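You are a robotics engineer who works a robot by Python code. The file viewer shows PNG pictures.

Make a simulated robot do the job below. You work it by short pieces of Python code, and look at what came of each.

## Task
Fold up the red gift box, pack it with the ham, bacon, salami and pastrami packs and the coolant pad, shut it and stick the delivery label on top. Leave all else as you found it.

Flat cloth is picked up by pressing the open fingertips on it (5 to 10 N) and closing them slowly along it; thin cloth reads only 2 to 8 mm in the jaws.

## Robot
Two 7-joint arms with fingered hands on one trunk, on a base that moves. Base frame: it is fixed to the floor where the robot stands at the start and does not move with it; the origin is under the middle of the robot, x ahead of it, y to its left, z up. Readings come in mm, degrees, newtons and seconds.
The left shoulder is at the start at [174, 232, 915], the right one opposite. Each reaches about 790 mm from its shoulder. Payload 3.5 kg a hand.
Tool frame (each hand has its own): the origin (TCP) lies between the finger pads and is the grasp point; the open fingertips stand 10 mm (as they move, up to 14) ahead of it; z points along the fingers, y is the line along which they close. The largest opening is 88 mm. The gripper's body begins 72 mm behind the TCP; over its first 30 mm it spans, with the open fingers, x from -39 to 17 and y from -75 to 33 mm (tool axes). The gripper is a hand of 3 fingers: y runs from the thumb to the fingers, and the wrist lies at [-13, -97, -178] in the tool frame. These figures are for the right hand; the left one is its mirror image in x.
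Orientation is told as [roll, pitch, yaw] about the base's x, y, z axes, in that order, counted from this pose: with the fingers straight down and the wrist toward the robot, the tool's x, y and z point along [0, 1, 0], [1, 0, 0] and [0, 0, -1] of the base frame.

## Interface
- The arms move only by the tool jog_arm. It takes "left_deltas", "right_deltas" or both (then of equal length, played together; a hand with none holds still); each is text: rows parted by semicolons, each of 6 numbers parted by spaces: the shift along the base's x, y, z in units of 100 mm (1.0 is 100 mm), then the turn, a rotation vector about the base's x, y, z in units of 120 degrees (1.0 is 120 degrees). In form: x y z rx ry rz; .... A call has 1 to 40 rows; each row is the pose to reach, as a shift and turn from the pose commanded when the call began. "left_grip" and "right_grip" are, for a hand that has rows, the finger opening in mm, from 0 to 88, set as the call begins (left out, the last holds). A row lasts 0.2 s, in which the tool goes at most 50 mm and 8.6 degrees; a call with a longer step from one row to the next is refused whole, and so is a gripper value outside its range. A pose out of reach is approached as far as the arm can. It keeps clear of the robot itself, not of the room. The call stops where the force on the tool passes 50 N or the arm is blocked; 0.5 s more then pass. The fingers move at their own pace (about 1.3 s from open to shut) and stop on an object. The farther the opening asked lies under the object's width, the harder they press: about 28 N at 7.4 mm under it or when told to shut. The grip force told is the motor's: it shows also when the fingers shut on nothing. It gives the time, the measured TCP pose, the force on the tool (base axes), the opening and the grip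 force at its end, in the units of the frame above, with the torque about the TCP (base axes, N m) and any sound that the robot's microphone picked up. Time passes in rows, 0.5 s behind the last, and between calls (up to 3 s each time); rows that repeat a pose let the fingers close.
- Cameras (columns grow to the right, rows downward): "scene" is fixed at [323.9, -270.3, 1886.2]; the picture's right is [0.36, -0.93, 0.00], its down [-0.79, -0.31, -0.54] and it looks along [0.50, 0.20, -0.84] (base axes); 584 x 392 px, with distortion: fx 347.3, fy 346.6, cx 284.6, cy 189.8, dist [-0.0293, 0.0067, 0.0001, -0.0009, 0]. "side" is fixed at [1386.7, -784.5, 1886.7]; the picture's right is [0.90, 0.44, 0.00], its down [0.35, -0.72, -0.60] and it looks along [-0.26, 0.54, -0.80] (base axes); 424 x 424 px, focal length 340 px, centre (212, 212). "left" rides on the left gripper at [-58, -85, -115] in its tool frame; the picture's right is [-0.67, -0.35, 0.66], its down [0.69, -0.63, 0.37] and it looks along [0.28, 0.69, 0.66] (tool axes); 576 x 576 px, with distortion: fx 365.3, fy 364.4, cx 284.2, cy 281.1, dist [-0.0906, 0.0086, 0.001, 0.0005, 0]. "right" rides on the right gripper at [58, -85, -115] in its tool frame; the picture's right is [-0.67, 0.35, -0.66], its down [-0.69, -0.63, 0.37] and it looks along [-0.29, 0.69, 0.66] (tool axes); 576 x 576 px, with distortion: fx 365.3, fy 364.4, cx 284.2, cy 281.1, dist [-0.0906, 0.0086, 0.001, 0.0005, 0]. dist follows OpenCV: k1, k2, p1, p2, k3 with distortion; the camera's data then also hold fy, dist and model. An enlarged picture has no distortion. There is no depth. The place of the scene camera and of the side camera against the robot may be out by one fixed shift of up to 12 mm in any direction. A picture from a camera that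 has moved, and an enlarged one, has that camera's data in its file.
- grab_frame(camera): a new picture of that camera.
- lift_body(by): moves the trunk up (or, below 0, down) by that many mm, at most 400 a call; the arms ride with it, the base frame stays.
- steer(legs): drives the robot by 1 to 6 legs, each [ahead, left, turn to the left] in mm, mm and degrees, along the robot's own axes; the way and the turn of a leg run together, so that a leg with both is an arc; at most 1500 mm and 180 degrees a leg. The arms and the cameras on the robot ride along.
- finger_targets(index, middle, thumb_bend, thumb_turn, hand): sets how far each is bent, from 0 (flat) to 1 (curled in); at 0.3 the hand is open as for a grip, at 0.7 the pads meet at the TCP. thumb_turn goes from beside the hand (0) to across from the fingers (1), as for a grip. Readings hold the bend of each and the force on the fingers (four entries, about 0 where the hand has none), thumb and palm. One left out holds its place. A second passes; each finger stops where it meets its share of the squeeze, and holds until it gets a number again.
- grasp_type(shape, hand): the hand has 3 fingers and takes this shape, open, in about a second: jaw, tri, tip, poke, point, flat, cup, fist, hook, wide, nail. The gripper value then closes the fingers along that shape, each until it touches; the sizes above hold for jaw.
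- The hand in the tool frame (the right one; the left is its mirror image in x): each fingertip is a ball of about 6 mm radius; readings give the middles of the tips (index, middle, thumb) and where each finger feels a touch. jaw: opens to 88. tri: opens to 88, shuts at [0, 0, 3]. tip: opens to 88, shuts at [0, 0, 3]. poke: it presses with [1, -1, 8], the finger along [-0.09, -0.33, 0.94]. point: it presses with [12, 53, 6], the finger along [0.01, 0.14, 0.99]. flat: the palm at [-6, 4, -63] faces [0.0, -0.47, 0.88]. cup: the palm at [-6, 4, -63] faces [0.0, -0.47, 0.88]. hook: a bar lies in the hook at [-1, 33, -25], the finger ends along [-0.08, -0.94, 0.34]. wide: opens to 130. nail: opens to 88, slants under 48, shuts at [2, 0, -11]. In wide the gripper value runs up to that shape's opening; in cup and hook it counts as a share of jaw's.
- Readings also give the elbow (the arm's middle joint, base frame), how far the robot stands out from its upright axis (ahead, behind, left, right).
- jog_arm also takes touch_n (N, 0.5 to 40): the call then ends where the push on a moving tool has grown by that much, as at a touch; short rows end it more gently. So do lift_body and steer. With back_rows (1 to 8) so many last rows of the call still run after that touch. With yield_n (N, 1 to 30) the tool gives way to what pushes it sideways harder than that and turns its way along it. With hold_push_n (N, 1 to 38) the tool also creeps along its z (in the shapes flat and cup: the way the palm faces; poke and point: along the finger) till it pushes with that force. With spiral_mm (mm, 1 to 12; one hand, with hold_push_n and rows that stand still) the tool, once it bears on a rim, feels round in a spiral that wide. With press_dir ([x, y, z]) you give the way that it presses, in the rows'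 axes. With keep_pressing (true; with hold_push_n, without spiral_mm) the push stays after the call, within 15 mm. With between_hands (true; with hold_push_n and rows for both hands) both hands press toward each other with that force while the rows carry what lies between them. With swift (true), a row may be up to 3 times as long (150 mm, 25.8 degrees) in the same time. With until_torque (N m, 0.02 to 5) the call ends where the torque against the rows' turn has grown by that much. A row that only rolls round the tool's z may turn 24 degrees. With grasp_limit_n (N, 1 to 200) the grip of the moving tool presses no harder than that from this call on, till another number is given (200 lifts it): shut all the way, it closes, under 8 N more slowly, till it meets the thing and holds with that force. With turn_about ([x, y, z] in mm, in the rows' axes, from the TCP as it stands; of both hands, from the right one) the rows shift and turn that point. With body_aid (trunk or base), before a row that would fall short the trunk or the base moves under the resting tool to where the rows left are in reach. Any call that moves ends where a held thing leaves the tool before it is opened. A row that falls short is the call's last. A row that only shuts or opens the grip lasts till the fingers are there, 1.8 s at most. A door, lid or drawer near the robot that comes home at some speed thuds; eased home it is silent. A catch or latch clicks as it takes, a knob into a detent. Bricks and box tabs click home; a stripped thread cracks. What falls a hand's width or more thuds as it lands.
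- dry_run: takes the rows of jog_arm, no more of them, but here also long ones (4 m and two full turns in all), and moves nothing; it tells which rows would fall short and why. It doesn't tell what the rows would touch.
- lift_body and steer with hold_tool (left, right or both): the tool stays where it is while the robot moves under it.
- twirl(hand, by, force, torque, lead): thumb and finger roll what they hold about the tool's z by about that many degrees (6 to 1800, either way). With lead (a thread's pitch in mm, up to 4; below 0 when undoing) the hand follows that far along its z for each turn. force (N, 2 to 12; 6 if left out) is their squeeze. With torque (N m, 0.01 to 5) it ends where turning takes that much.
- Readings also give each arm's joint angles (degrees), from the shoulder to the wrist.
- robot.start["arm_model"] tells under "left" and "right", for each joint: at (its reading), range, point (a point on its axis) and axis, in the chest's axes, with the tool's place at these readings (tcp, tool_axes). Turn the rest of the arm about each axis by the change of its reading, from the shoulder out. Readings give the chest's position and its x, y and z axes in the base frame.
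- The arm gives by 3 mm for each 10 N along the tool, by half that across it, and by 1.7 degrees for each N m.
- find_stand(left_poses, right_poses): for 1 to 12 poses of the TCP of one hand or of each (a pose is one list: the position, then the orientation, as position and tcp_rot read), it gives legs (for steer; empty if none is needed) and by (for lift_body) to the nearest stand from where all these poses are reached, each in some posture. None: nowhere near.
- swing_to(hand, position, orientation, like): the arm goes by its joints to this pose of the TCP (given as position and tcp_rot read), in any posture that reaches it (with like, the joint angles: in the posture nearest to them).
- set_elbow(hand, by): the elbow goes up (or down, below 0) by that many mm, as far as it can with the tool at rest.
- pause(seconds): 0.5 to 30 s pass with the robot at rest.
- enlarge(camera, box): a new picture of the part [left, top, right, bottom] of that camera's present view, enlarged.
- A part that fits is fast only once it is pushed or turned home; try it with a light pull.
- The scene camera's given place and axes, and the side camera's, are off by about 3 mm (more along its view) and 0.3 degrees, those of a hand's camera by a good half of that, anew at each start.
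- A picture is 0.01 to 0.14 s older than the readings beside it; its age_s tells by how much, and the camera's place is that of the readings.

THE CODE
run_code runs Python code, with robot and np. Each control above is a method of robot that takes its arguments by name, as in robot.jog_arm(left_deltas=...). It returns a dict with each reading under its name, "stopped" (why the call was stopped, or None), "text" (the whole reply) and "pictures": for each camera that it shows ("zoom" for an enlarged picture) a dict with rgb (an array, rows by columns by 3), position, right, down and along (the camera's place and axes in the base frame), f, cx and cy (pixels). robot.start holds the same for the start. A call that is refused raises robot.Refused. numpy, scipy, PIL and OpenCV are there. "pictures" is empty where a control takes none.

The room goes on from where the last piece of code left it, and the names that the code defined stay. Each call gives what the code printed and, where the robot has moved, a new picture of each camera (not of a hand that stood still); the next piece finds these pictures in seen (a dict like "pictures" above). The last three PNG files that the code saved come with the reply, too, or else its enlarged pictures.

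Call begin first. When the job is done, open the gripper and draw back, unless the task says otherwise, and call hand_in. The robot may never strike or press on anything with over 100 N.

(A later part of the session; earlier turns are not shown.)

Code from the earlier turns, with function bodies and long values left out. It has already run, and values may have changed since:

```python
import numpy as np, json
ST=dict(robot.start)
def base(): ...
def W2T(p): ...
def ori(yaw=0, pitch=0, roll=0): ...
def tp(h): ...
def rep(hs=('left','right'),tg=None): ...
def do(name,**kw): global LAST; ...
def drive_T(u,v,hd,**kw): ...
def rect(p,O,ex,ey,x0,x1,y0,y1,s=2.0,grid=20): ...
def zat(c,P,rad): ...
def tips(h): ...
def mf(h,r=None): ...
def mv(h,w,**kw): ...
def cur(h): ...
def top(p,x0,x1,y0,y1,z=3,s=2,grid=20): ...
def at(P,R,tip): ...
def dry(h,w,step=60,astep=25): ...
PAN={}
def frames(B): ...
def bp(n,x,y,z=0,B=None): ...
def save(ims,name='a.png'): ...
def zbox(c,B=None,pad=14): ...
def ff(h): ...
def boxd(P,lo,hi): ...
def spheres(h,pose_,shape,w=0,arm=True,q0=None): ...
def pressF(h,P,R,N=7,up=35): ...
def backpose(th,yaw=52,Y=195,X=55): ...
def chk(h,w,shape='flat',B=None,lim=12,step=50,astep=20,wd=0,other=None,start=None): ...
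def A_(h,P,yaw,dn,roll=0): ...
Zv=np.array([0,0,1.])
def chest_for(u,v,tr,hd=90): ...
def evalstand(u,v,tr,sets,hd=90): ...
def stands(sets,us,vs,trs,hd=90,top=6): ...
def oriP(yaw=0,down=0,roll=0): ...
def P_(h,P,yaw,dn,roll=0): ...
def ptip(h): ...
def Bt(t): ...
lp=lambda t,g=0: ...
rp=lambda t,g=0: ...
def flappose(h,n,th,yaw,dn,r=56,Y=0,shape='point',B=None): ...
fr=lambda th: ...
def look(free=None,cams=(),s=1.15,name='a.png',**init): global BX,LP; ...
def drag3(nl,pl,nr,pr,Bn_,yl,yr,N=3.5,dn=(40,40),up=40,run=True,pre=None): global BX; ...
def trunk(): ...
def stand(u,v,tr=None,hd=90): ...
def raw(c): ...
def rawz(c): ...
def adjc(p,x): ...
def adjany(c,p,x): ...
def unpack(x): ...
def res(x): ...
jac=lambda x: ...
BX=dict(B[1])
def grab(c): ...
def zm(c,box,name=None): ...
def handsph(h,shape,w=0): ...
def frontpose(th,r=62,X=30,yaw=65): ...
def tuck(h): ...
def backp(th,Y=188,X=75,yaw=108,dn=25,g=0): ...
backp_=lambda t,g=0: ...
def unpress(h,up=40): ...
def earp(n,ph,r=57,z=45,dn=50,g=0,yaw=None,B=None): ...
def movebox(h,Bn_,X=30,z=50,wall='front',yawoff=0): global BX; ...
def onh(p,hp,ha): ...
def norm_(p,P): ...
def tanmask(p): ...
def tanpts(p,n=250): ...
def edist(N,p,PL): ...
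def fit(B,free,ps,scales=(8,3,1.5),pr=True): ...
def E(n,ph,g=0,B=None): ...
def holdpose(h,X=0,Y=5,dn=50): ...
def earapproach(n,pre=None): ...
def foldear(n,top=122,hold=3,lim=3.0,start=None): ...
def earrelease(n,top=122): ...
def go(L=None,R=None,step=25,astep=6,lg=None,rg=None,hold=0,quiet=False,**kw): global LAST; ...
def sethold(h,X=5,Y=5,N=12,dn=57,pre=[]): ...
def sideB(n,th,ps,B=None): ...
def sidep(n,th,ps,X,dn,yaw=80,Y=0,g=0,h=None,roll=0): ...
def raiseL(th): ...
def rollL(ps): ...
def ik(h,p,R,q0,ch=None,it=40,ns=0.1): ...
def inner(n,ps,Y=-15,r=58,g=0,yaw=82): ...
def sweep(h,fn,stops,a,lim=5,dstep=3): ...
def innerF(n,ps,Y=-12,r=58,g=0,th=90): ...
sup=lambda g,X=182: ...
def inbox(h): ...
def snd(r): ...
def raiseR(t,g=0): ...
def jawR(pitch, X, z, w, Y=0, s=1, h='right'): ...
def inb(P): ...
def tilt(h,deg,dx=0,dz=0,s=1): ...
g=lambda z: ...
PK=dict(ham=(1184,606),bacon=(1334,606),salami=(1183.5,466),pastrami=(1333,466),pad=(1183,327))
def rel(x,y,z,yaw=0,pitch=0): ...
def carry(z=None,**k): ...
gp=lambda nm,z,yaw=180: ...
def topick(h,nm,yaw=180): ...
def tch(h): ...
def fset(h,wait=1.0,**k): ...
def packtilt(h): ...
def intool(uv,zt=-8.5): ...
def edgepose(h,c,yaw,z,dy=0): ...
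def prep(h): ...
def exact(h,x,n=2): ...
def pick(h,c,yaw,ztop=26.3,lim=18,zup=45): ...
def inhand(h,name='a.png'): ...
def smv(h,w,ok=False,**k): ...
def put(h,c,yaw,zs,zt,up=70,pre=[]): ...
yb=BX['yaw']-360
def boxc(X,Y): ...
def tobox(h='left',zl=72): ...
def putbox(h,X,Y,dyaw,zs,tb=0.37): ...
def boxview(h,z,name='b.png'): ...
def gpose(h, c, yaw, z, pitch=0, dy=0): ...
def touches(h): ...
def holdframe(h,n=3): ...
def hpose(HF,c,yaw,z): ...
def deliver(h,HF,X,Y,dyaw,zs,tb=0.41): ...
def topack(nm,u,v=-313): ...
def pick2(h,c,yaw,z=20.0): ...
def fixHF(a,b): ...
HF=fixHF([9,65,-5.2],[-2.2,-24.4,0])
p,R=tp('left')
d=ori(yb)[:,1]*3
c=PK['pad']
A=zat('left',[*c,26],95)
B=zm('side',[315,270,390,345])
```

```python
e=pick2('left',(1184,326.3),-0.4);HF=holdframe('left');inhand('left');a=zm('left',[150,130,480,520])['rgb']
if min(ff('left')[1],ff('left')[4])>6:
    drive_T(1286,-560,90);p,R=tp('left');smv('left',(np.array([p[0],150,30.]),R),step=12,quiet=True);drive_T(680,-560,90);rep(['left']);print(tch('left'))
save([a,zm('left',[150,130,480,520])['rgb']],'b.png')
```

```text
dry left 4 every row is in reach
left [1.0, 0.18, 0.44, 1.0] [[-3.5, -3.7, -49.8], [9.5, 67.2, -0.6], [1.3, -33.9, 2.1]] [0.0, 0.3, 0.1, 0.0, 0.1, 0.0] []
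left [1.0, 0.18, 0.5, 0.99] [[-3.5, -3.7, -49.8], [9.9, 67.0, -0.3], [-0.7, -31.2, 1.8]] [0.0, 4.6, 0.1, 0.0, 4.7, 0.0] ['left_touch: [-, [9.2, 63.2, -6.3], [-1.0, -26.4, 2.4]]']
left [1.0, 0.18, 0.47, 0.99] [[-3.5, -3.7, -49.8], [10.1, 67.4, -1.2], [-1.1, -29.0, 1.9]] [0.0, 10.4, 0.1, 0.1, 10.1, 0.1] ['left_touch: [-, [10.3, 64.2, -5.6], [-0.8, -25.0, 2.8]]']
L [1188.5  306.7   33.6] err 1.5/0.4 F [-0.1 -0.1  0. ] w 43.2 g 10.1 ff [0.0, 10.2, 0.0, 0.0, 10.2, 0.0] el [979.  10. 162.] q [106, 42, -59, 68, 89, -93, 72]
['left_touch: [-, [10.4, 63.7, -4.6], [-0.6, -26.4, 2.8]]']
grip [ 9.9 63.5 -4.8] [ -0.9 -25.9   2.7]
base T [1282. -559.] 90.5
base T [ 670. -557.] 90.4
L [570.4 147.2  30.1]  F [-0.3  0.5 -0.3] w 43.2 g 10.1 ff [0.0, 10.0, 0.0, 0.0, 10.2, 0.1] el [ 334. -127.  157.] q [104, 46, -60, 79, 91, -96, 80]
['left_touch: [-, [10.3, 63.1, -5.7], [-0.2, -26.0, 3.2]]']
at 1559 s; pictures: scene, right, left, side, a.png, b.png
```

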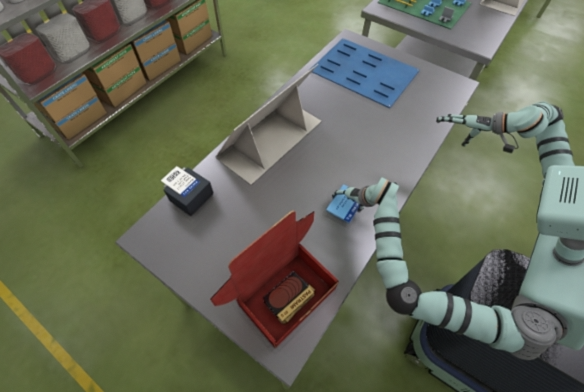

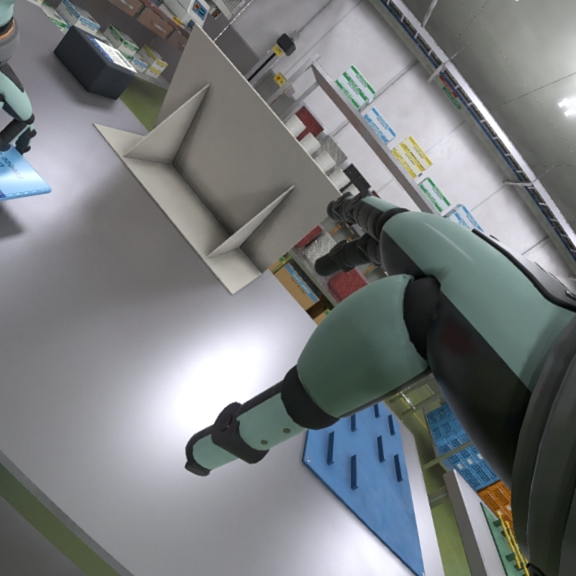

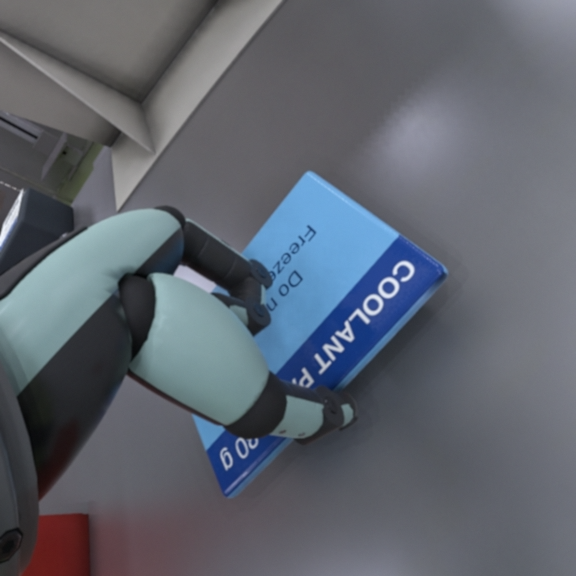

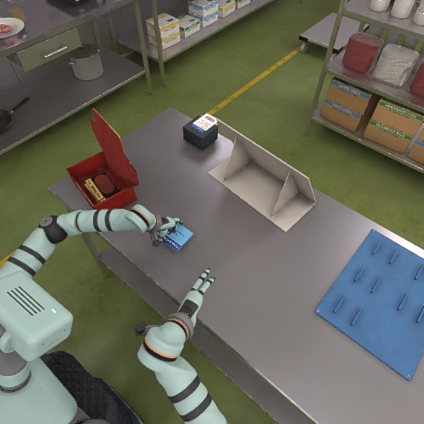

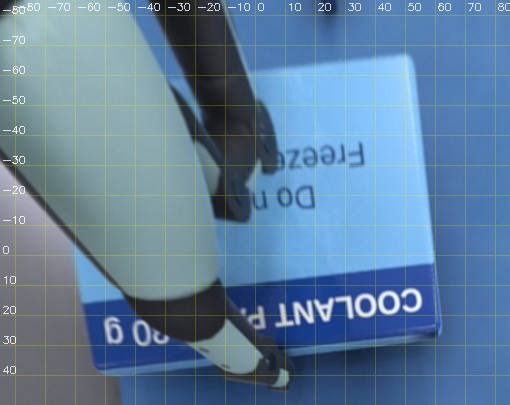

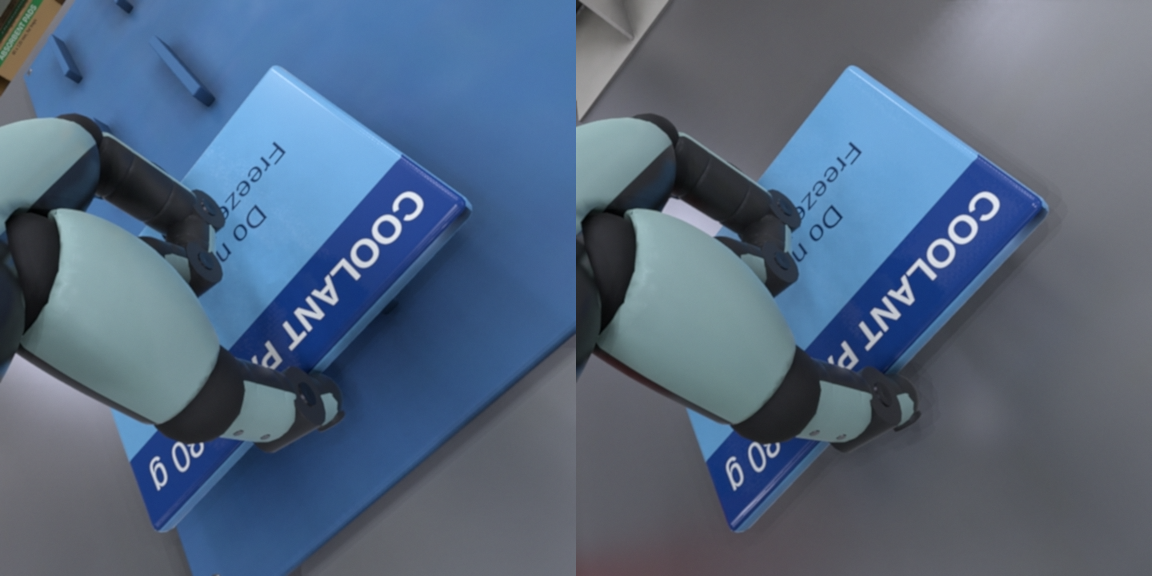

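```python
HF=fixHF([10,63.5,-3.3],[-0.7,-26,1.2])
def deliver(h,HF,X,Y,dyaw,zs,tb=0.39):
    b=base();c=W2T([b[0],b[1],0]);tgt=boxc(0,-35);yaw=BX['yaw']-360+dyaw
    x=hpose(HF,(tgt[0]+c[0]-320,tgt[1]+(c[1]+560)),yaw,112)
    smv(h,x,step=14,astep=4,quiet=True);drive_T(320,-560,90);print(tch(h))
    e=lambda zz:hpose(HF,boxc(X,Y),yaw,zz)
    if not dry(h,[e(108),e(zs-3)]): raise Exception('reach')
    smv(h,e(106),step=10,astep=4,quiet=True)
    smv(h,e(zs+14),step=9,quiet=True,hold=1);exact(h,e(zs+14),1)
    r=smv(h,e(zs),ok=True,step=3,hold=1,touch_n=2.0);print(tch(h),inb(tips(h)).round(1))
    if r['stopped']: mv(h,(tp(h)[0]+Zv*0.7,None),hold=1,quiet=True)
    fset(h,thumb_bend=tb,wait=1.5)
    p,R=cur(h);d=ori(yaw)[:,1]*3;mv(h,[(p+d,R)],hold=1,quiet=True);print(ff(h))
    smv(h,[(np.array([*(p+d)[:2],100]),R),edgepose(h,boxc(0,-45),yaw,150)],step=10,quiet=True,hold=2)
deliver('left',HF,0,-1,0.5,35);boxview('left',37.5,'c.png');look('u v yaw back')
```

```text
base T [ 310. -562.] 90.4
['left_touch: [-, [9.3, 63.6, -4.4], [-1.0, -25.6, 2.9]]']
dry left 3 every row is in reach
L [195.3 128.7  40.7] err 5.9/0.5 F [ 0.2 -0.3  0.4] w 42.9 g 9.8 ff [0.0, 9.8, 0.1, 0.0, 10.7, 0.1] el [ -52. -141.  150.] q [100, 51, -54, 84, 95, -92, 63]
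   ! stopped in row 5 (left hand): the force on the tool changed by as much as was asked; the commanded pose now lies on the row's line, as far along as the tool got []
['left_touch: [-, [10.0, 62.9, -4.4], [-0.9, -25.6, 3.3]]'] [[  6.3 -20.9  90.6]
 [  1.4  47.7  38.8]
 [  0.  -49.   39.5]]
left [1.0, 0.18, 0.4, 0.99] [[-3.5, -3.7, -49.8], [8.3, 66.9, -0.5], [1.3, -40.7, 2.2]] [0.0, 0.0, 0.1, 0.0, 0.1, 0.0] []
[0.0, 0.0, 0.0, 0.0, 0.0, 0.0]
fit {'u': 196.1, 'v': 148.6, 'yaw': 348.5, 'back': 89.1} med 1.27
at 1575 s; pictures: scene, right, left, side, c.png, a.png
```

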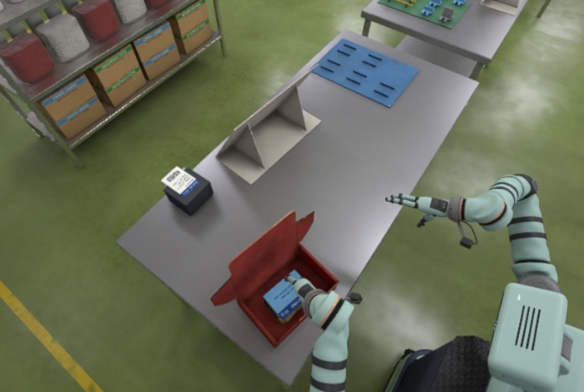

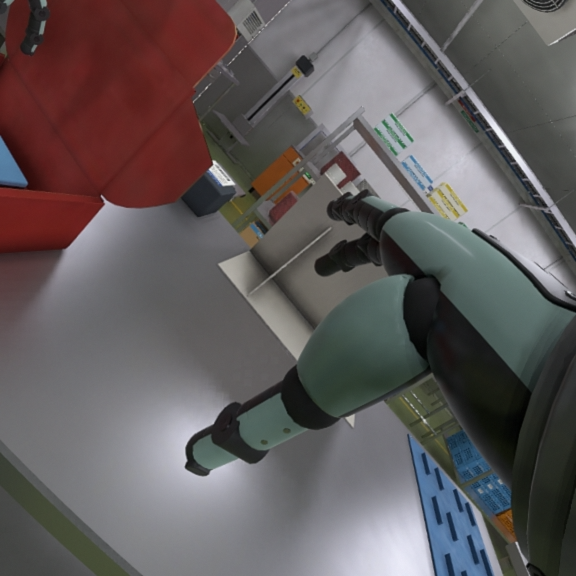

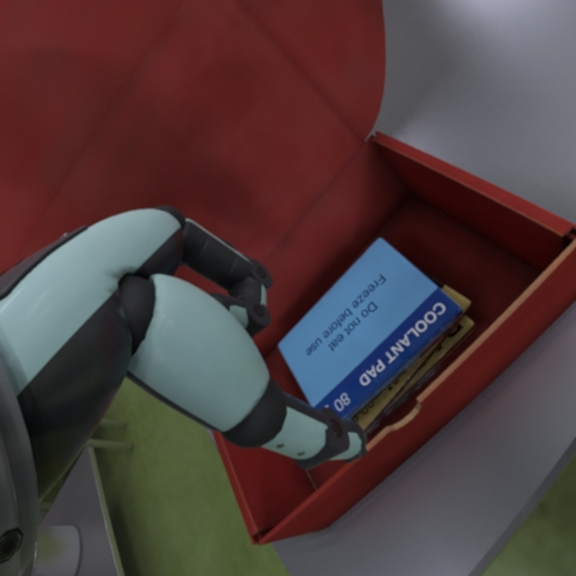

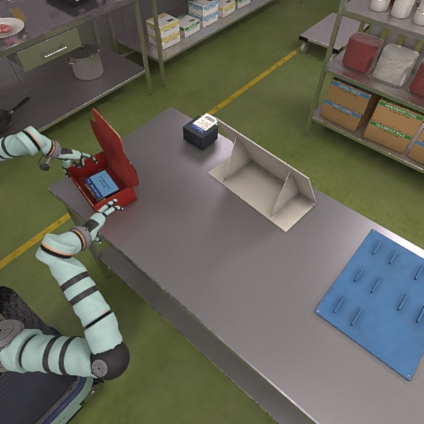

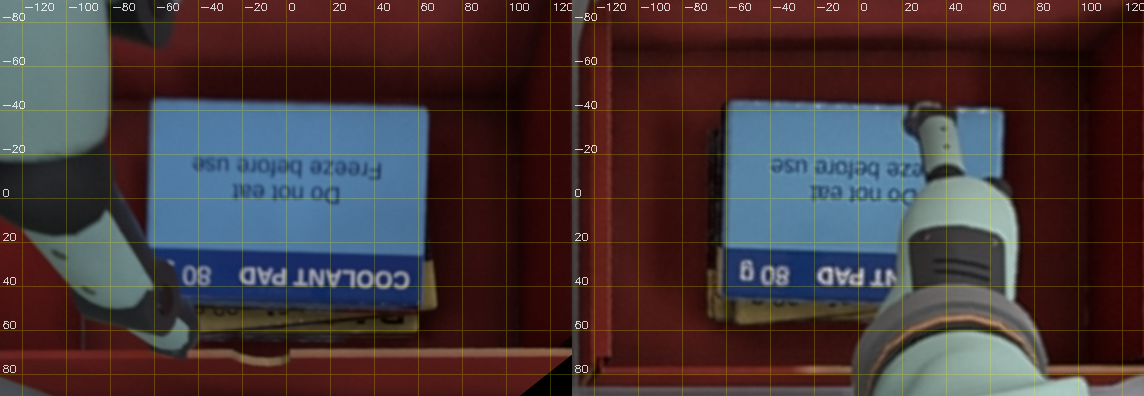

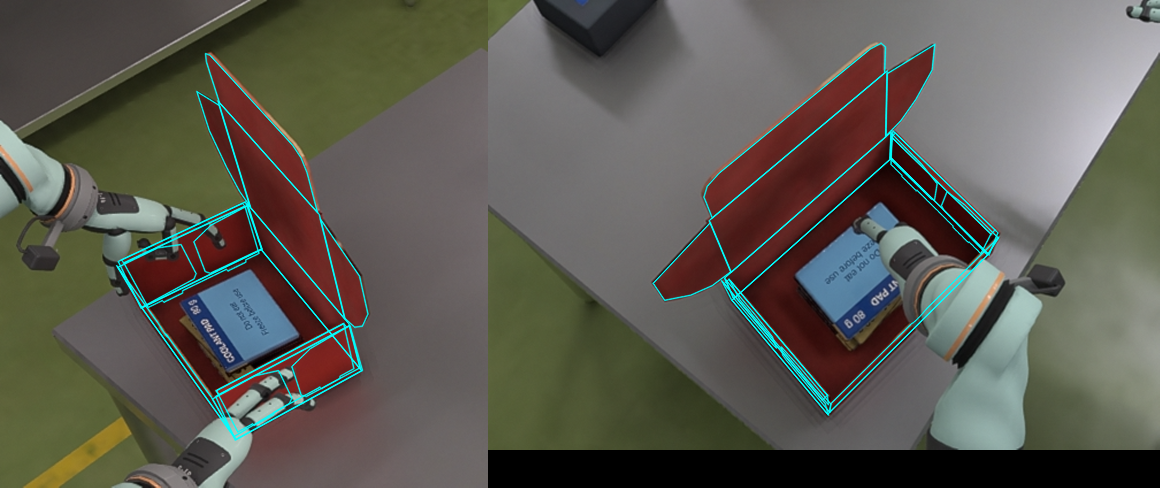

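```python
for n in ('back','lid','tuck','wR','wL','front','outR','strR','inR'): print(n,PAN[n][:3],np.round(PAN[n][3],1).tolist())
print({k:round(float(v),1) for k,v in BX.items()});print(bp('lid',0,157),bp('lid',0,311),bp('strR',204,0),bp('front',0,-157))
smv('left',[(np.array([150,20,200.]),ori(-20,10))],hold=3,quiet=True)
Rl,t=frames(BX)['lid'];save([rect(p_,t,Rl[:,0],-Rl[:,1],-195,195,-395,-140,s=1.5,grid=20) for p_ in (zbox('scene'),grab('right'))],'a.png')
```

```text
back ('base', (0, 79), (1, 0)) [[-120, 79], [120, 79], [120, 157], [-120, 157]]
lid ('back', (0, 157), (1, 0)) [[-111.5, 157.0], [111.5, 157.0], [111.5, 311.0], [-111.5, 311.0]]
tuck ('lid', (0, 311), (1, 0)) [[-108, 311], [108, 311], [108, 363], [102, 377], [88, 383], [-88, 383], [-102, 377], [-108, 363]]
wR ('lid', (111.5, 157), (0, -1)) [[111.5, 159.0], [135.0, 165.0], [158.0, 187.0], [181.0, 226.0], [181.0, 281.0], [111.5, 305.0]]
wL ('lid', (-111.5, 157), (0, 1)) [[-111.5, 159.0], [-135.0, 165.0], [-158.0, 187.0], [-181.0, 226.0], [-181.0, 281.0], [-111.5, 305.0]]
front ('base', (0, -79), (-1, 0)) [[-120, -79], [-120, -156], [-10, -156], [-7, -148], [0, -145], [7, -148], [10, -156], [120, -156], [120, -79]]
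outR ('base', (122.5, 0), (0, -1)) [[122.5, -80.0], [200.5, -80.0], [200.5, 80.0], [122.5, 80.0]]
strR ('outR', (200.5, 0), (0, -1)) [[200.5, -76.0], [207.0, -76.0], [207.0, 76.0], [200.5, 76.0]]
inR ('strR', (207, 0), (0, -1)) [[207.0, -76.0], [283.0, -73.0], [283.0, -55.0], [286.5, -54.0], [286.5, -30.0], [283.0, -29.0], [283.0, 29.0], [286.5, 30.0], [286.5, 54.0], [283.0, 55.0], [283.0, 73.0], [207.0, 76.0]]
{'u': 196.1, 'v': 148.6, 'yaw': 348.5, 'z': 1.5, 'back': 89.1, 'lid': -0.5, 'tuck': 0.7, 'rx': 0.0, 'strR': 90.0, 'inR': 90.0, 'outR': 90.0, 'front': 86.4, 'beR': 90.0, 'feR': 90.0, 'feL': 90.0, 'beL': 90.0, 'outL': 88.9, 'strL': 90.0, 'inL': 90.0, 'ry': 0.0}
[212.09432658 227.21462675  79.49037733] [212.84445949 230.90164777 233.44440676] [312.71103985 124.8752158   79.5       ] [179.37349672  66.38660979  79.34608482]
at 1576 s; pictures: scene, left, side, a.png
```

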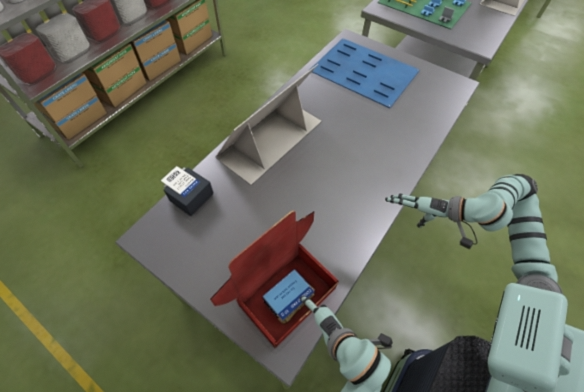

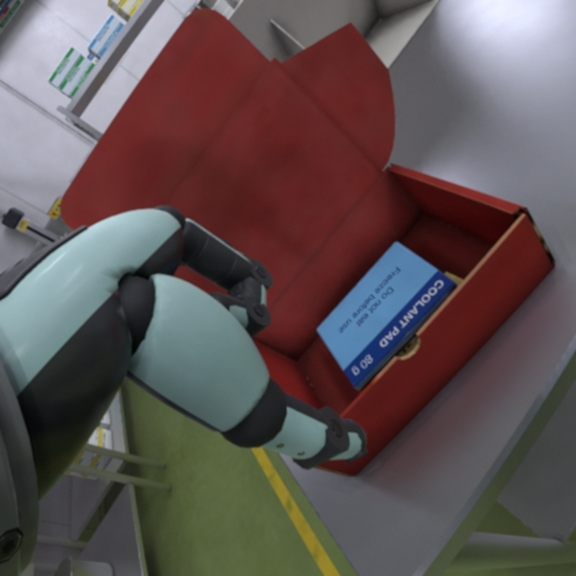

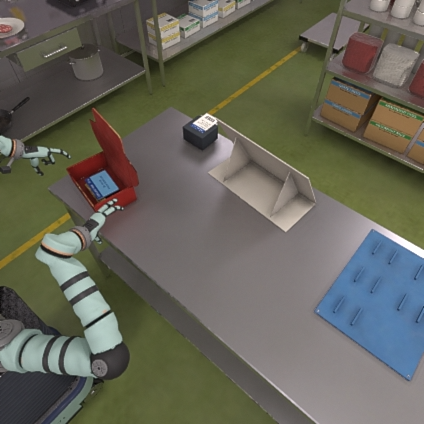

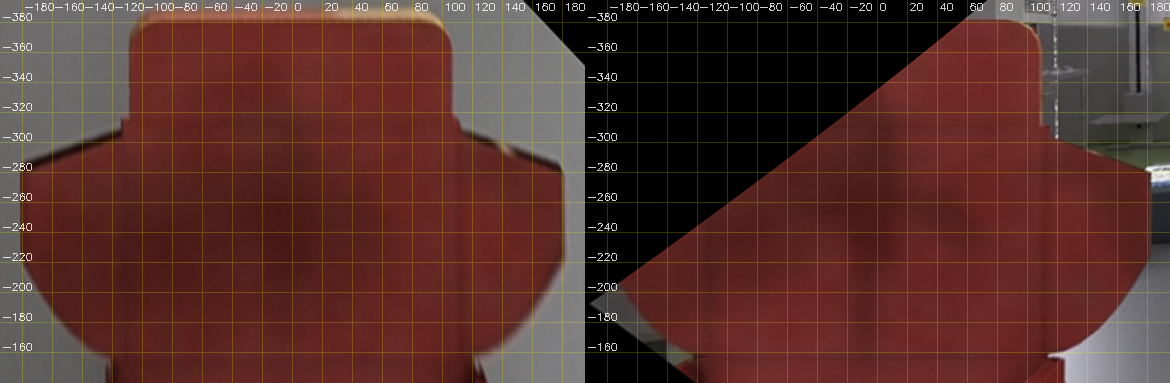

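```python
BX.update(front=89,lid=-0.5,tuck=0.5,wR=0,wL=0,outL=90)
YB=lambda:BX['yaw']-360
def LB(**k): return dict(BX,**k)
def prop(h,X,s,g=0,dn=-8,yaw=25):
    sg=1 if h=='right' else -1;return A_(h,bp('lid',sg*X,157+s,8+g),YB()+sg*yaw,dn)
def tuckF(t,g=0,r=57,X=-15,h='left'):
    Bq=LB(tuck=t);P=bp('tuck',X,311+r,-8-g,Bq);return at(P,ori(YB()-(8 if h=='left' else -8),np.interp(t,[0,100],[12,12])),np.array([2 if h=='left' else -2,49.5,2.5])),Bq
def wingF(n,w,g=0,r=52,s=100):
    sg=1 if n=='R' else -1;h='right' if sg>0 else 'left';Bq=LB(**{'w'+n:w});P=bp('w'+n,sg*(111.5+r),157+s,-8-g,Bq)
    return A_(h,P,YB()+sg*np.interp(w,[0,45,90],[92,82,72]),np.interp(w,[0,90],[45,30])),Bq
def lidJ(n,phi,w=91,op=50,g=0,s=112,d=38,lean=30):
    # jaw astride the lid's side edge: thumb on the wing, fingers behind the lid
    sg=1 if n=='R' else -1;Bq=LB(lid=90-phi+(90-BX['back']),**{'w'+n:w});Rl,tl=frames(Bq)['lid']
    T=bp('w'+n,sg*(111.5+d),157+s,-8.5-g,Bq);Tl=(T-tl)@Rl;D=op+12.5;dz=-8.5-g-Tl[2];dx=-sg*np.sqrt(D*D-dz*dz)
    y=Rl@np.array([dx,0,dz])/D;up=Rl[:,1];side=np.cross(y,up);side*=np.sign(side@Rl[:,0])*sg
    z=-(up*np.cos(np.radians(lean))+side*np.sin(np.radians(lean)));R=np.c_[np.cross(y,z),y,z]
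    return at(T,R,np.array([0,-(op/2+6.5),2.])),Bq
for lean in (30,60,85):
    sets=[('right',[lidJ('R',ph,lean=lean)[0] for ph in (90,65,40)]),('left',[lidJ('L',ph,lean=lean)[0] for ph in (90,65,40)])]
    print('lean',lean);stands(sets,[90],[-340,-400,-460],[150,230,310,390],hd=78.5,top=2)
print('tuck');stands([('left',[tuckF(t)[0] for t in (0,50,100)]),('right',[prop('right',55,135)])],[60,120,180],[-400,-480,-560],[230,310,390],hd=78.5,top=3)
print('wing');stands([('right',[wingF('R',t)[0] for t in (0,45,92)]),('left',[prop('left',-20,115,yaw=30)])],[90,180,270],[-340,-420,-500],[150,230,310],hd=78.5,top=3)
```

```text
lean 30
((90, -400, 230), [(31, 49), (31, 49)])
((90, -400, 310), [(24, 39), (24, 40)])
lean 60
((90, -340, 230), [(25, 81), (26, 79)])
((90, -340, 310), [(24, 82), (25, 80)])
lean 85
((90, -340, 230), [(16, 99), (17, 99)])
((90, -400, 150), [(17, 99), (16, 99)])
tuck
((120, -400, 230), [(28, 99), (36, 42)])
((60, -400, 230), [(37, 99), (35, 36)])
((180, -480, 230), [(39, 89), (34, 36)])
wing
((90, -340, 230), [(25, 83), (31, 42)])
((180, -420, 150), [(26, 88), (23, 47)])
((180, -340, 230), [(31, 75), (22, 36)])
at 1576 s; pictures: none, as the robot has not moved
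```

```python
do('lift_body',by=160.0)
go(L=[rel(430,210,370,-10,15)],R=[rel(430,-230,330,15,25)],quiet=True)
drive_T(90,-560,90);drive_T(90,-560,78.5);drive_T(90,-400,78.5)
mv('right',(None,None),hold=1,grasp_limit_n=200,quiet=True);tuck('right')
do('grasp_type',shape='jaw',hand='left');do('pause',seconds=2);print(ST['left_bend'],ST['right_bend']);rep()
look('u v yaw back lid')
wr=[prop('right',150,135,g=110),prop('right',55,135,g=50),prop('right',55,135,g=0)]
chk('right',wr,'flatT',lim=15);dry('right',wr)
x0=tuckF(0,g=10)[0];wl=[(x0[0]+[-40,-60,70],x0[1]),(x0[0]+Zv*55,x0[1]),x0]
chk('left',wl,'jaw',wd=88,lim=15);dry('left',wl)
RS=spheres('right',wr[-1],'flatT')[0]
for t in (0,30,60,80,100):
    x,Bq=tuckF(t);chk('left',[x],'jaw',B=Bq,wd=88,start=x,other=RS,lim=15)
chk('right',[wr[-1]],'flatT',B=LB(tuck=100),start=wr[-1])
```

```text
base T [  89. -564.] 90.9
base T [  90. -558.] 78.7
base T [  96. -395.] 78.8
[[10.1, 80.2, -21.1], [-8.9, 57.0, -4.9], [14.8, 26.5, -23.8]] [0.01, 0.26, 1.0, 0.62]
[0.31, 0.3, 0.33, 0.97] [0.01, 0.0, 1.0, 0.61]
L [-29.9  70.1 371.7]  F [0.3 0.2 0.3] w 86.3 g 0.0 ff [0.0, 0.1, 0.1, 0.0, 0.1, 0.0] el [-363. -123.  445.] q [94, 93, -47, 134, 107, -89, 88]
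R [403.4 -16.6 332.2]  F [ 0.9 -0.5  0.2] w 39.9 g 0.1 ff [0.0, 0.0, 0.0, 0.0, 0.0, 0.1] el [ 626. -388.  436.] q [63, 106, -30, 144, 82, -61, 81]
fit {'u': 195.9, 'v': 147.5, 'yaw': 348.5, 'back': 87.7, 'lid': 1.2} med 1.10
chk right n 9 ik 11 marg 0 q6 -86..-40 middle-lid 0@8; middle-tuck 13@8; index-lid 15@8
dry right 7 right hand would fall short: row 1, 2, 3, 4, 5 (row 1: joint 4 at its end (1 is at the shoulder); short by 32.0 mm and 4.0 degrees; another posture of the arm reaches the last pose; with body_aid the robot looks for a place from which the rows are in reach)
chk left n 8 ik 0 marg 15 q6 -100..-89 index-tuck 3@7; middle-tuck 6@7
dry left 7 every row is in reach
chk left n 1 ik 0 marg 50 q6 -93..-93 index-tuck -7@0; middle-tuck -4@0
chk left n 1 ik 0 marg 43 q6 -96..-96 index-tuck -1@0; middle-tuck 1@0
chk left n 1 ik 0 marg 36 q6 -98..-98 index-tuck 0@0; middle-tuck 1@0
chk left n 1 ik 0 marg 33 q6 -99..-99 middle-tuck 0@0; index-tuck 0@0
chk left n 1 ik 0 marg 32 q6 -99..-99 middle-tuck 0@0; index-tuck 1@0
chk right n 1 ik 0 marg 34 q6 -45..-45 middle-lid 0@0; middle-tuck 7@0; index-tuck 8@0; palm-tuck 12@0
at 1595 s; pictures: scene, right, left, side, a.png
```

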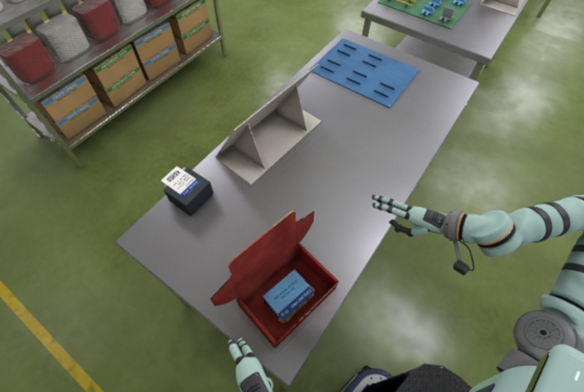

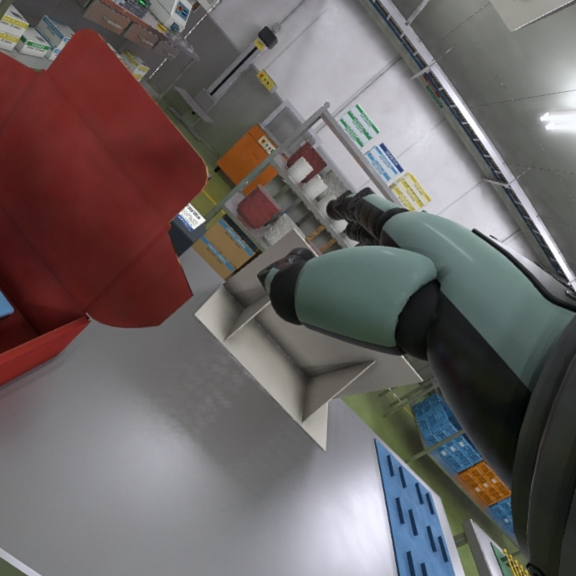

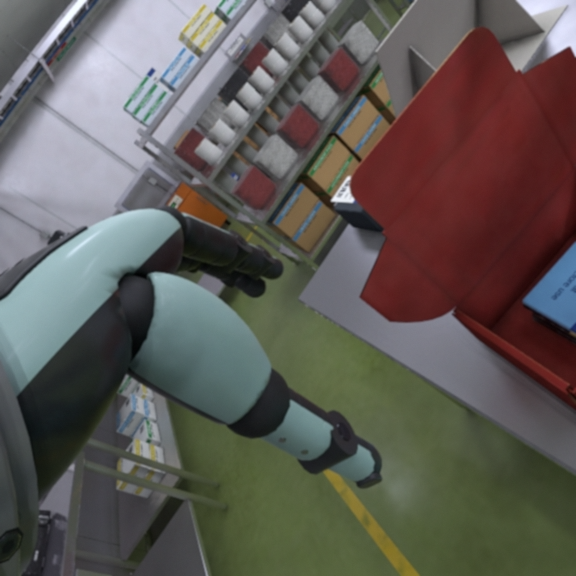

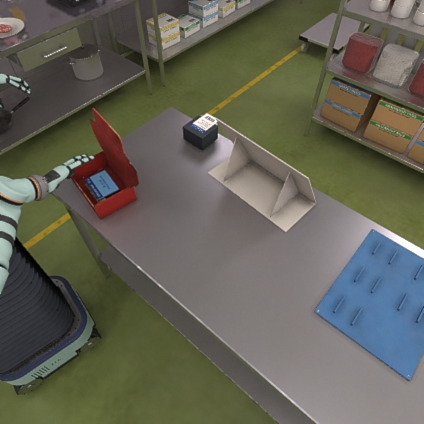

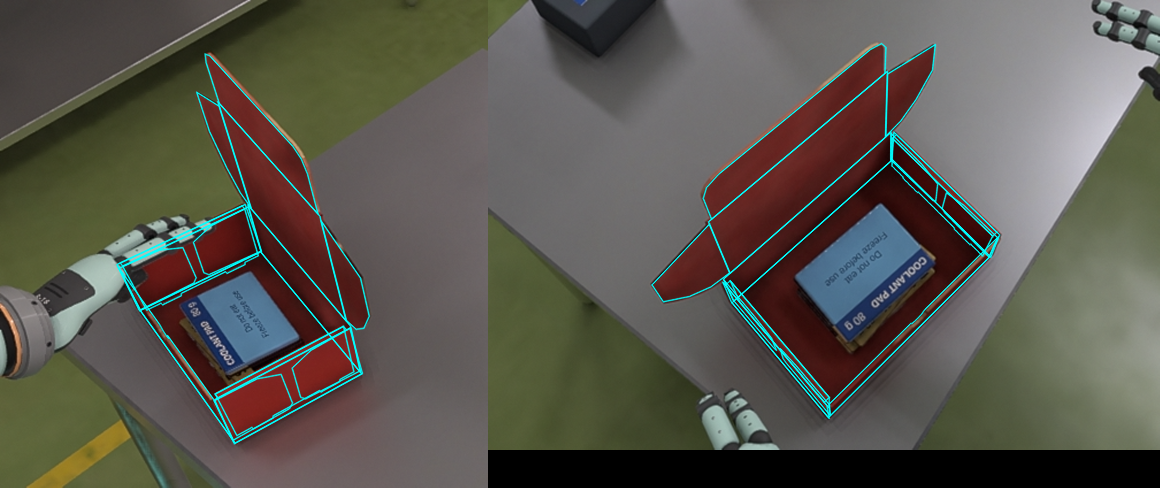

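```python
wr=[prop('right',290,170,g=40,dn=15,yaw=45),prop('right',150,140,g=30,dn=0,yaw=40),prop('right',58,134,g=18,dn=-8,yaw=32)]
wc=prop('right',55,134,g=0.5,dn=-8,yaw=32)
if chk('right',wr,'flatT',lim=15)>8 and dry('right',wr+[wc]):
    smv('right',wr,quiet=True);smv('right',wc,step=5,hold=1)
    x0=tuckF(0,g=14)[0];wl=[(x0[0]+[-40,-60,70],x0[1]),(x0[0]+Zv*55,x0[1])]
    smv('left',wl,quiet=True);smv('left',x0,step=10,hold=1)
    look(None,cams=['left','right'])
```

```text
chk right n 11 ik 0 marg 7 q6 -38..-9 
dry right 10 every row is in reach
R [268.7 166.2 136.4] err 3.3/0.1 F [-0.4  1.   0. ] w 40.1 g 0.1 ff [0.0, 0.0, 0.0, 0.1, 0.1, 0.0] el [ 560. -174.  296.] q [74, 56, -88, 108, 130, 49, -73]
L [186.4 209.3 282. ] err 2.0/0.3 F [ 0.7  0.4 -0.5] w 86.3 g 0.0 ff [0.3, 0.1, 0.0, 0.1, 0.1, 0.0] el [-147.   19.  389.] q [97, 41, -65, 92, 79, -91, 92]
at 1606 s; pictures: scene, right, left, side, a.png, b.png
```

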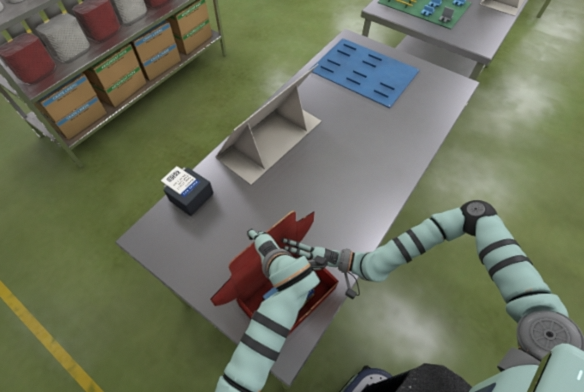

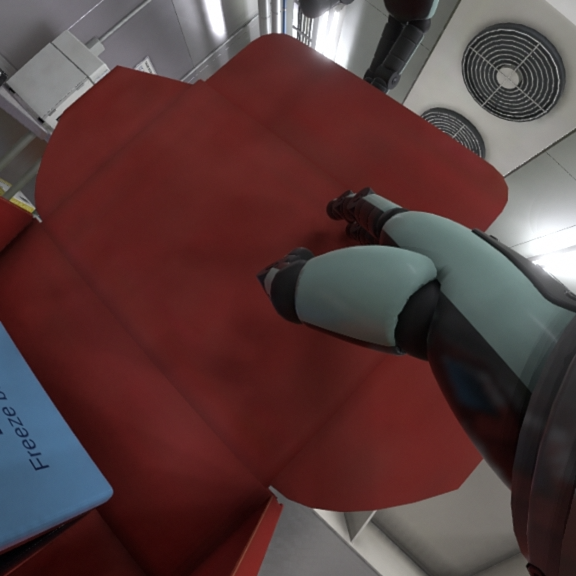

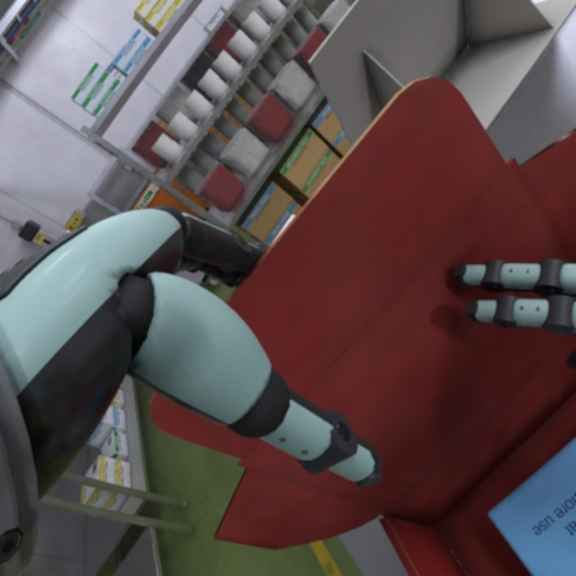

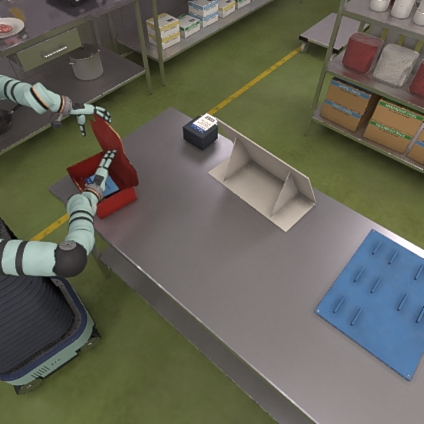

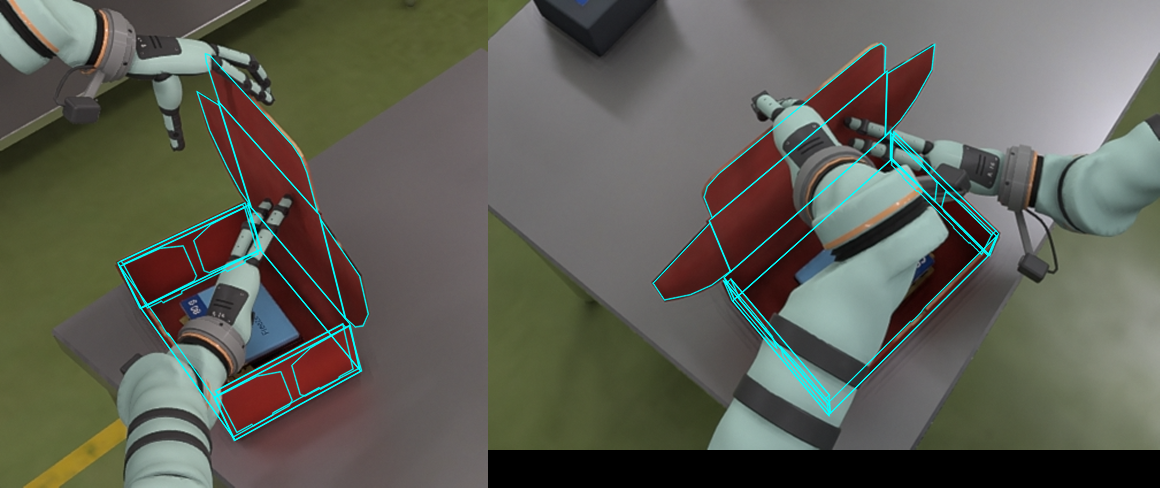

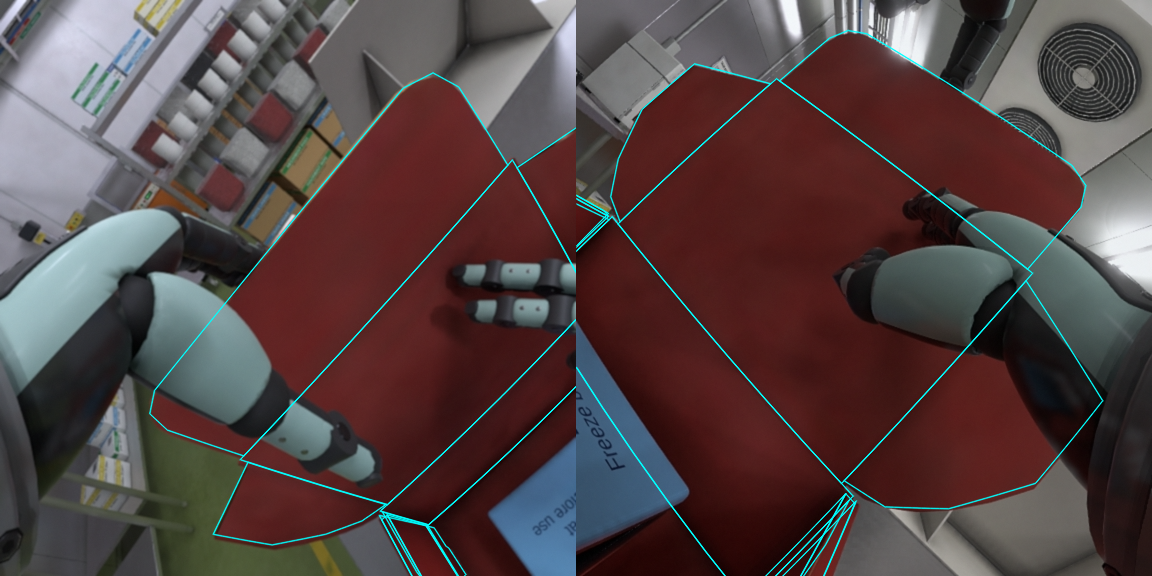

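```python
tk=lambda t:tuckF(t,g=np.interp(t,[0,30],[6,0]))
smv('left',tk(0)[0],step=4,quiet=True)
a_=0
for b_ in (15,30,50,70):
    ok=sweep('left',tk,[b_],a_,lim=7);a_=b_;print('   prop',ff('right'))
    if not ok: break
look('u v yaw lid tuck',tuck=a_,cams=['right'])
```

```text
15 [1.1, 0.0, 0.0, 0.0, 0.0, 0.1] [-0.71  0.34  0.6 ] [-154.   20.  393.]
   prop [0.0, 0.7, 0.1, 0.0, 0.0, 0.0]
30 [2.2, 0.0, 0.1, 0.1, 0.0, 0.0] [ 0.54  2.72 -0.5 ] [-161.   16.  396.]
   prop [0.0, 3.7, 0.0, 0.1, 0.0, 0.0]
50 [3.5, 0.0, 0.0, 0.0, 0.0, 0.0] [1.7  3.02 3.4 ] [-166.   18.  398.]
   prop [0.0, 6.7, 0.0, 0.1, 0.0, 0.0]
70 [6.3, 0.1, 0.0, 0.0, 0.0, 0.0] [2.27 1.62 6.6 ] [-172.   17.  386.]
   prop [0.1, 54.1, 0.1, 0.1, 0.0, 0.0]
fit {'u': 202.9, 'v': 162.6, 'yaw': 356.5, 'lid': 13.9, 'tuck': 37.7} med 2.04
at 1615 s; pictures: scene, right, left, side, a.png, b.png
```

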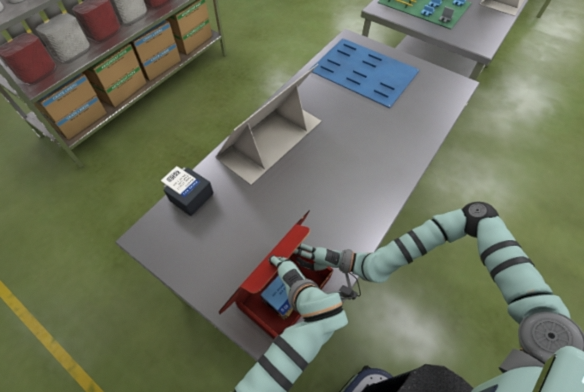

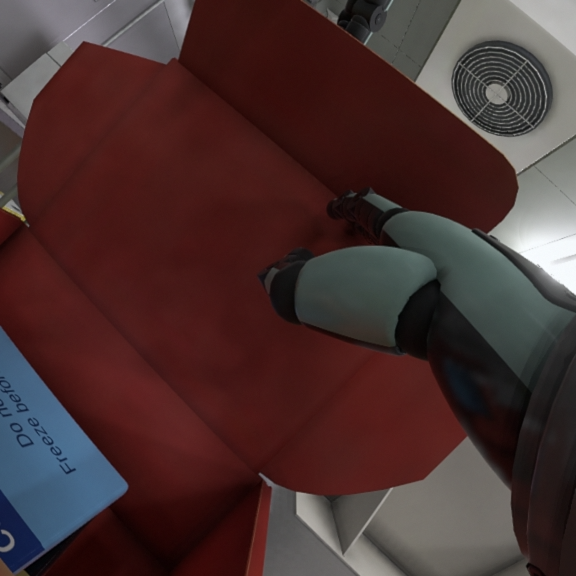

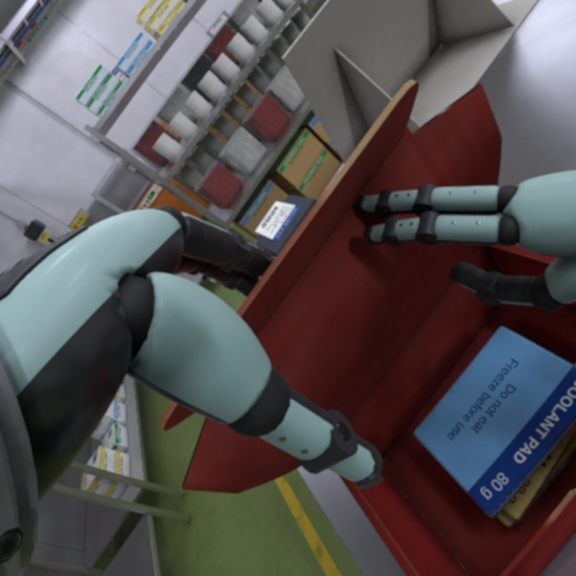

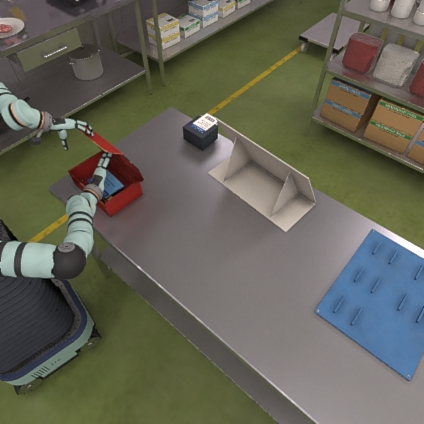

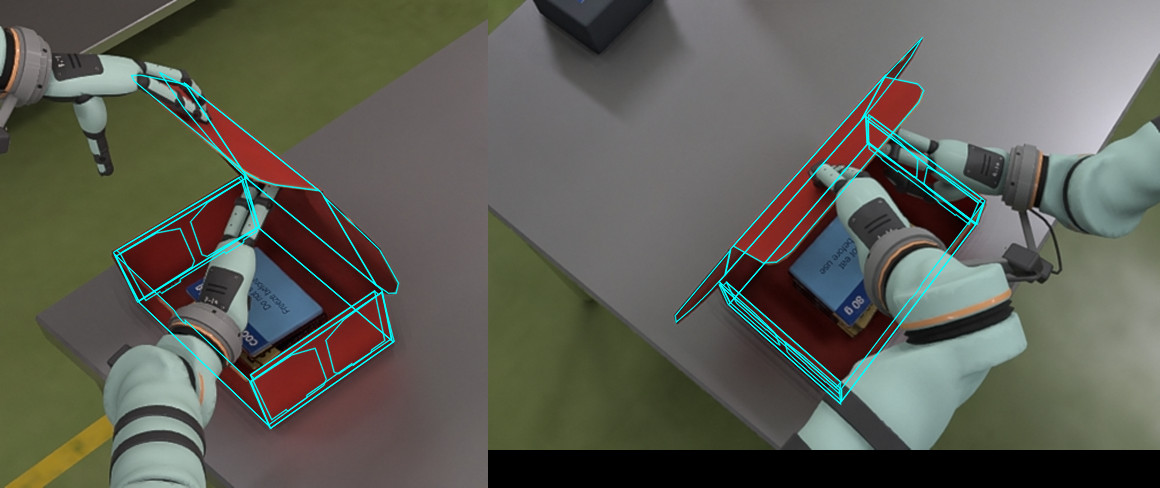

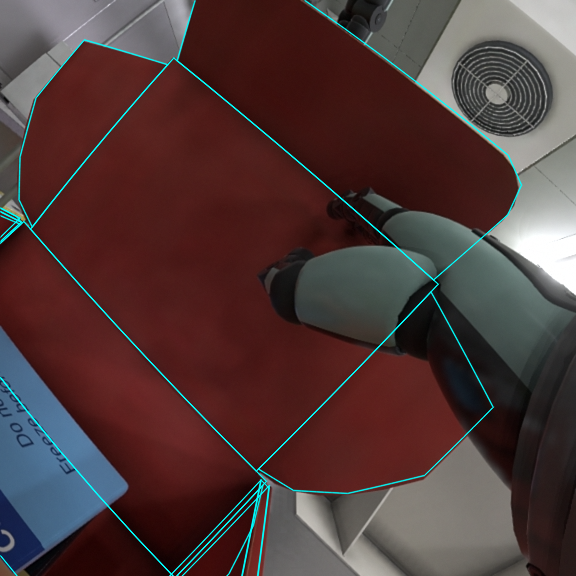

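```python
rep();print(tch('right'),tch('left'));BN=dict(BX)
BX.update(u=195.9,v=147.5,yaw=348.5,lid=1.2,tuck=0.5)
for b_,a0 in ((55,70),(35,55),(10,35)):
    r=mv('left',[tk(t)[0] for t in np.linspace(a0,b_,6)[1:]],step=14,hold=1,quiet=True);print(b_,ff('left'),ff('right'),mf('right'))
BX=dict(BN);look('u v yaw lid tuck',lid=8,tuck=12,cams=['right'])
```

```text
L [172.7 135.9 258.2]  F [2.3 1.6 6.6] w 86.3 g 0.1 ff [6.3, 0.1, 0.0, 0.0, 0.0, 0.0] el [-172.   17.  386.] q [95, 46, -67, 110, 80, -99, 109]
R [268.2 163.9 140.9]  F [-1.6 -5.4  8.9] w 40.0 g 27.4 ff [0.1, 54.1, 0.1, 0.1, 0.0, 0.0] el [ 562. -175.  293.] q [73, 56, -87, 108, 128, 50, -72]
['right_touch: [-, [-11.5, 98.4, -20.5], -]'] ['left_touch: [[-6.7, 47.1, 4.9], -, -]']
55 [3.2, 0.0, 0.1, 0.0, 0.1, 0.0] [0.0, 33.3, 0.1, 0.1, 0.0, 0.0] [-2.08 -4.35  8.4 ]
35 [0.0, 0.0, 0.0, 0.0, 0.0, 0.1] [0.1, 12.8, 0.0, 0.0, 0.1, 0.1] [-1.67 -1.15 12.  ]
10 [0.1, 0.0, 0.0, 0.0, 0.0, 0.1] [0.1, 12.8, 0.0, 0.0, 0.1, 0.0] [-1.47 -1.51 10.5 ]
fit {'u': 203.0, 'v': 162.4, 'yaw': 356.5, 'lid': 13.1, 'tuck': 17.8} med 1.53
at 1621 s; pictures: scene, left, side, a.png, b.png
```

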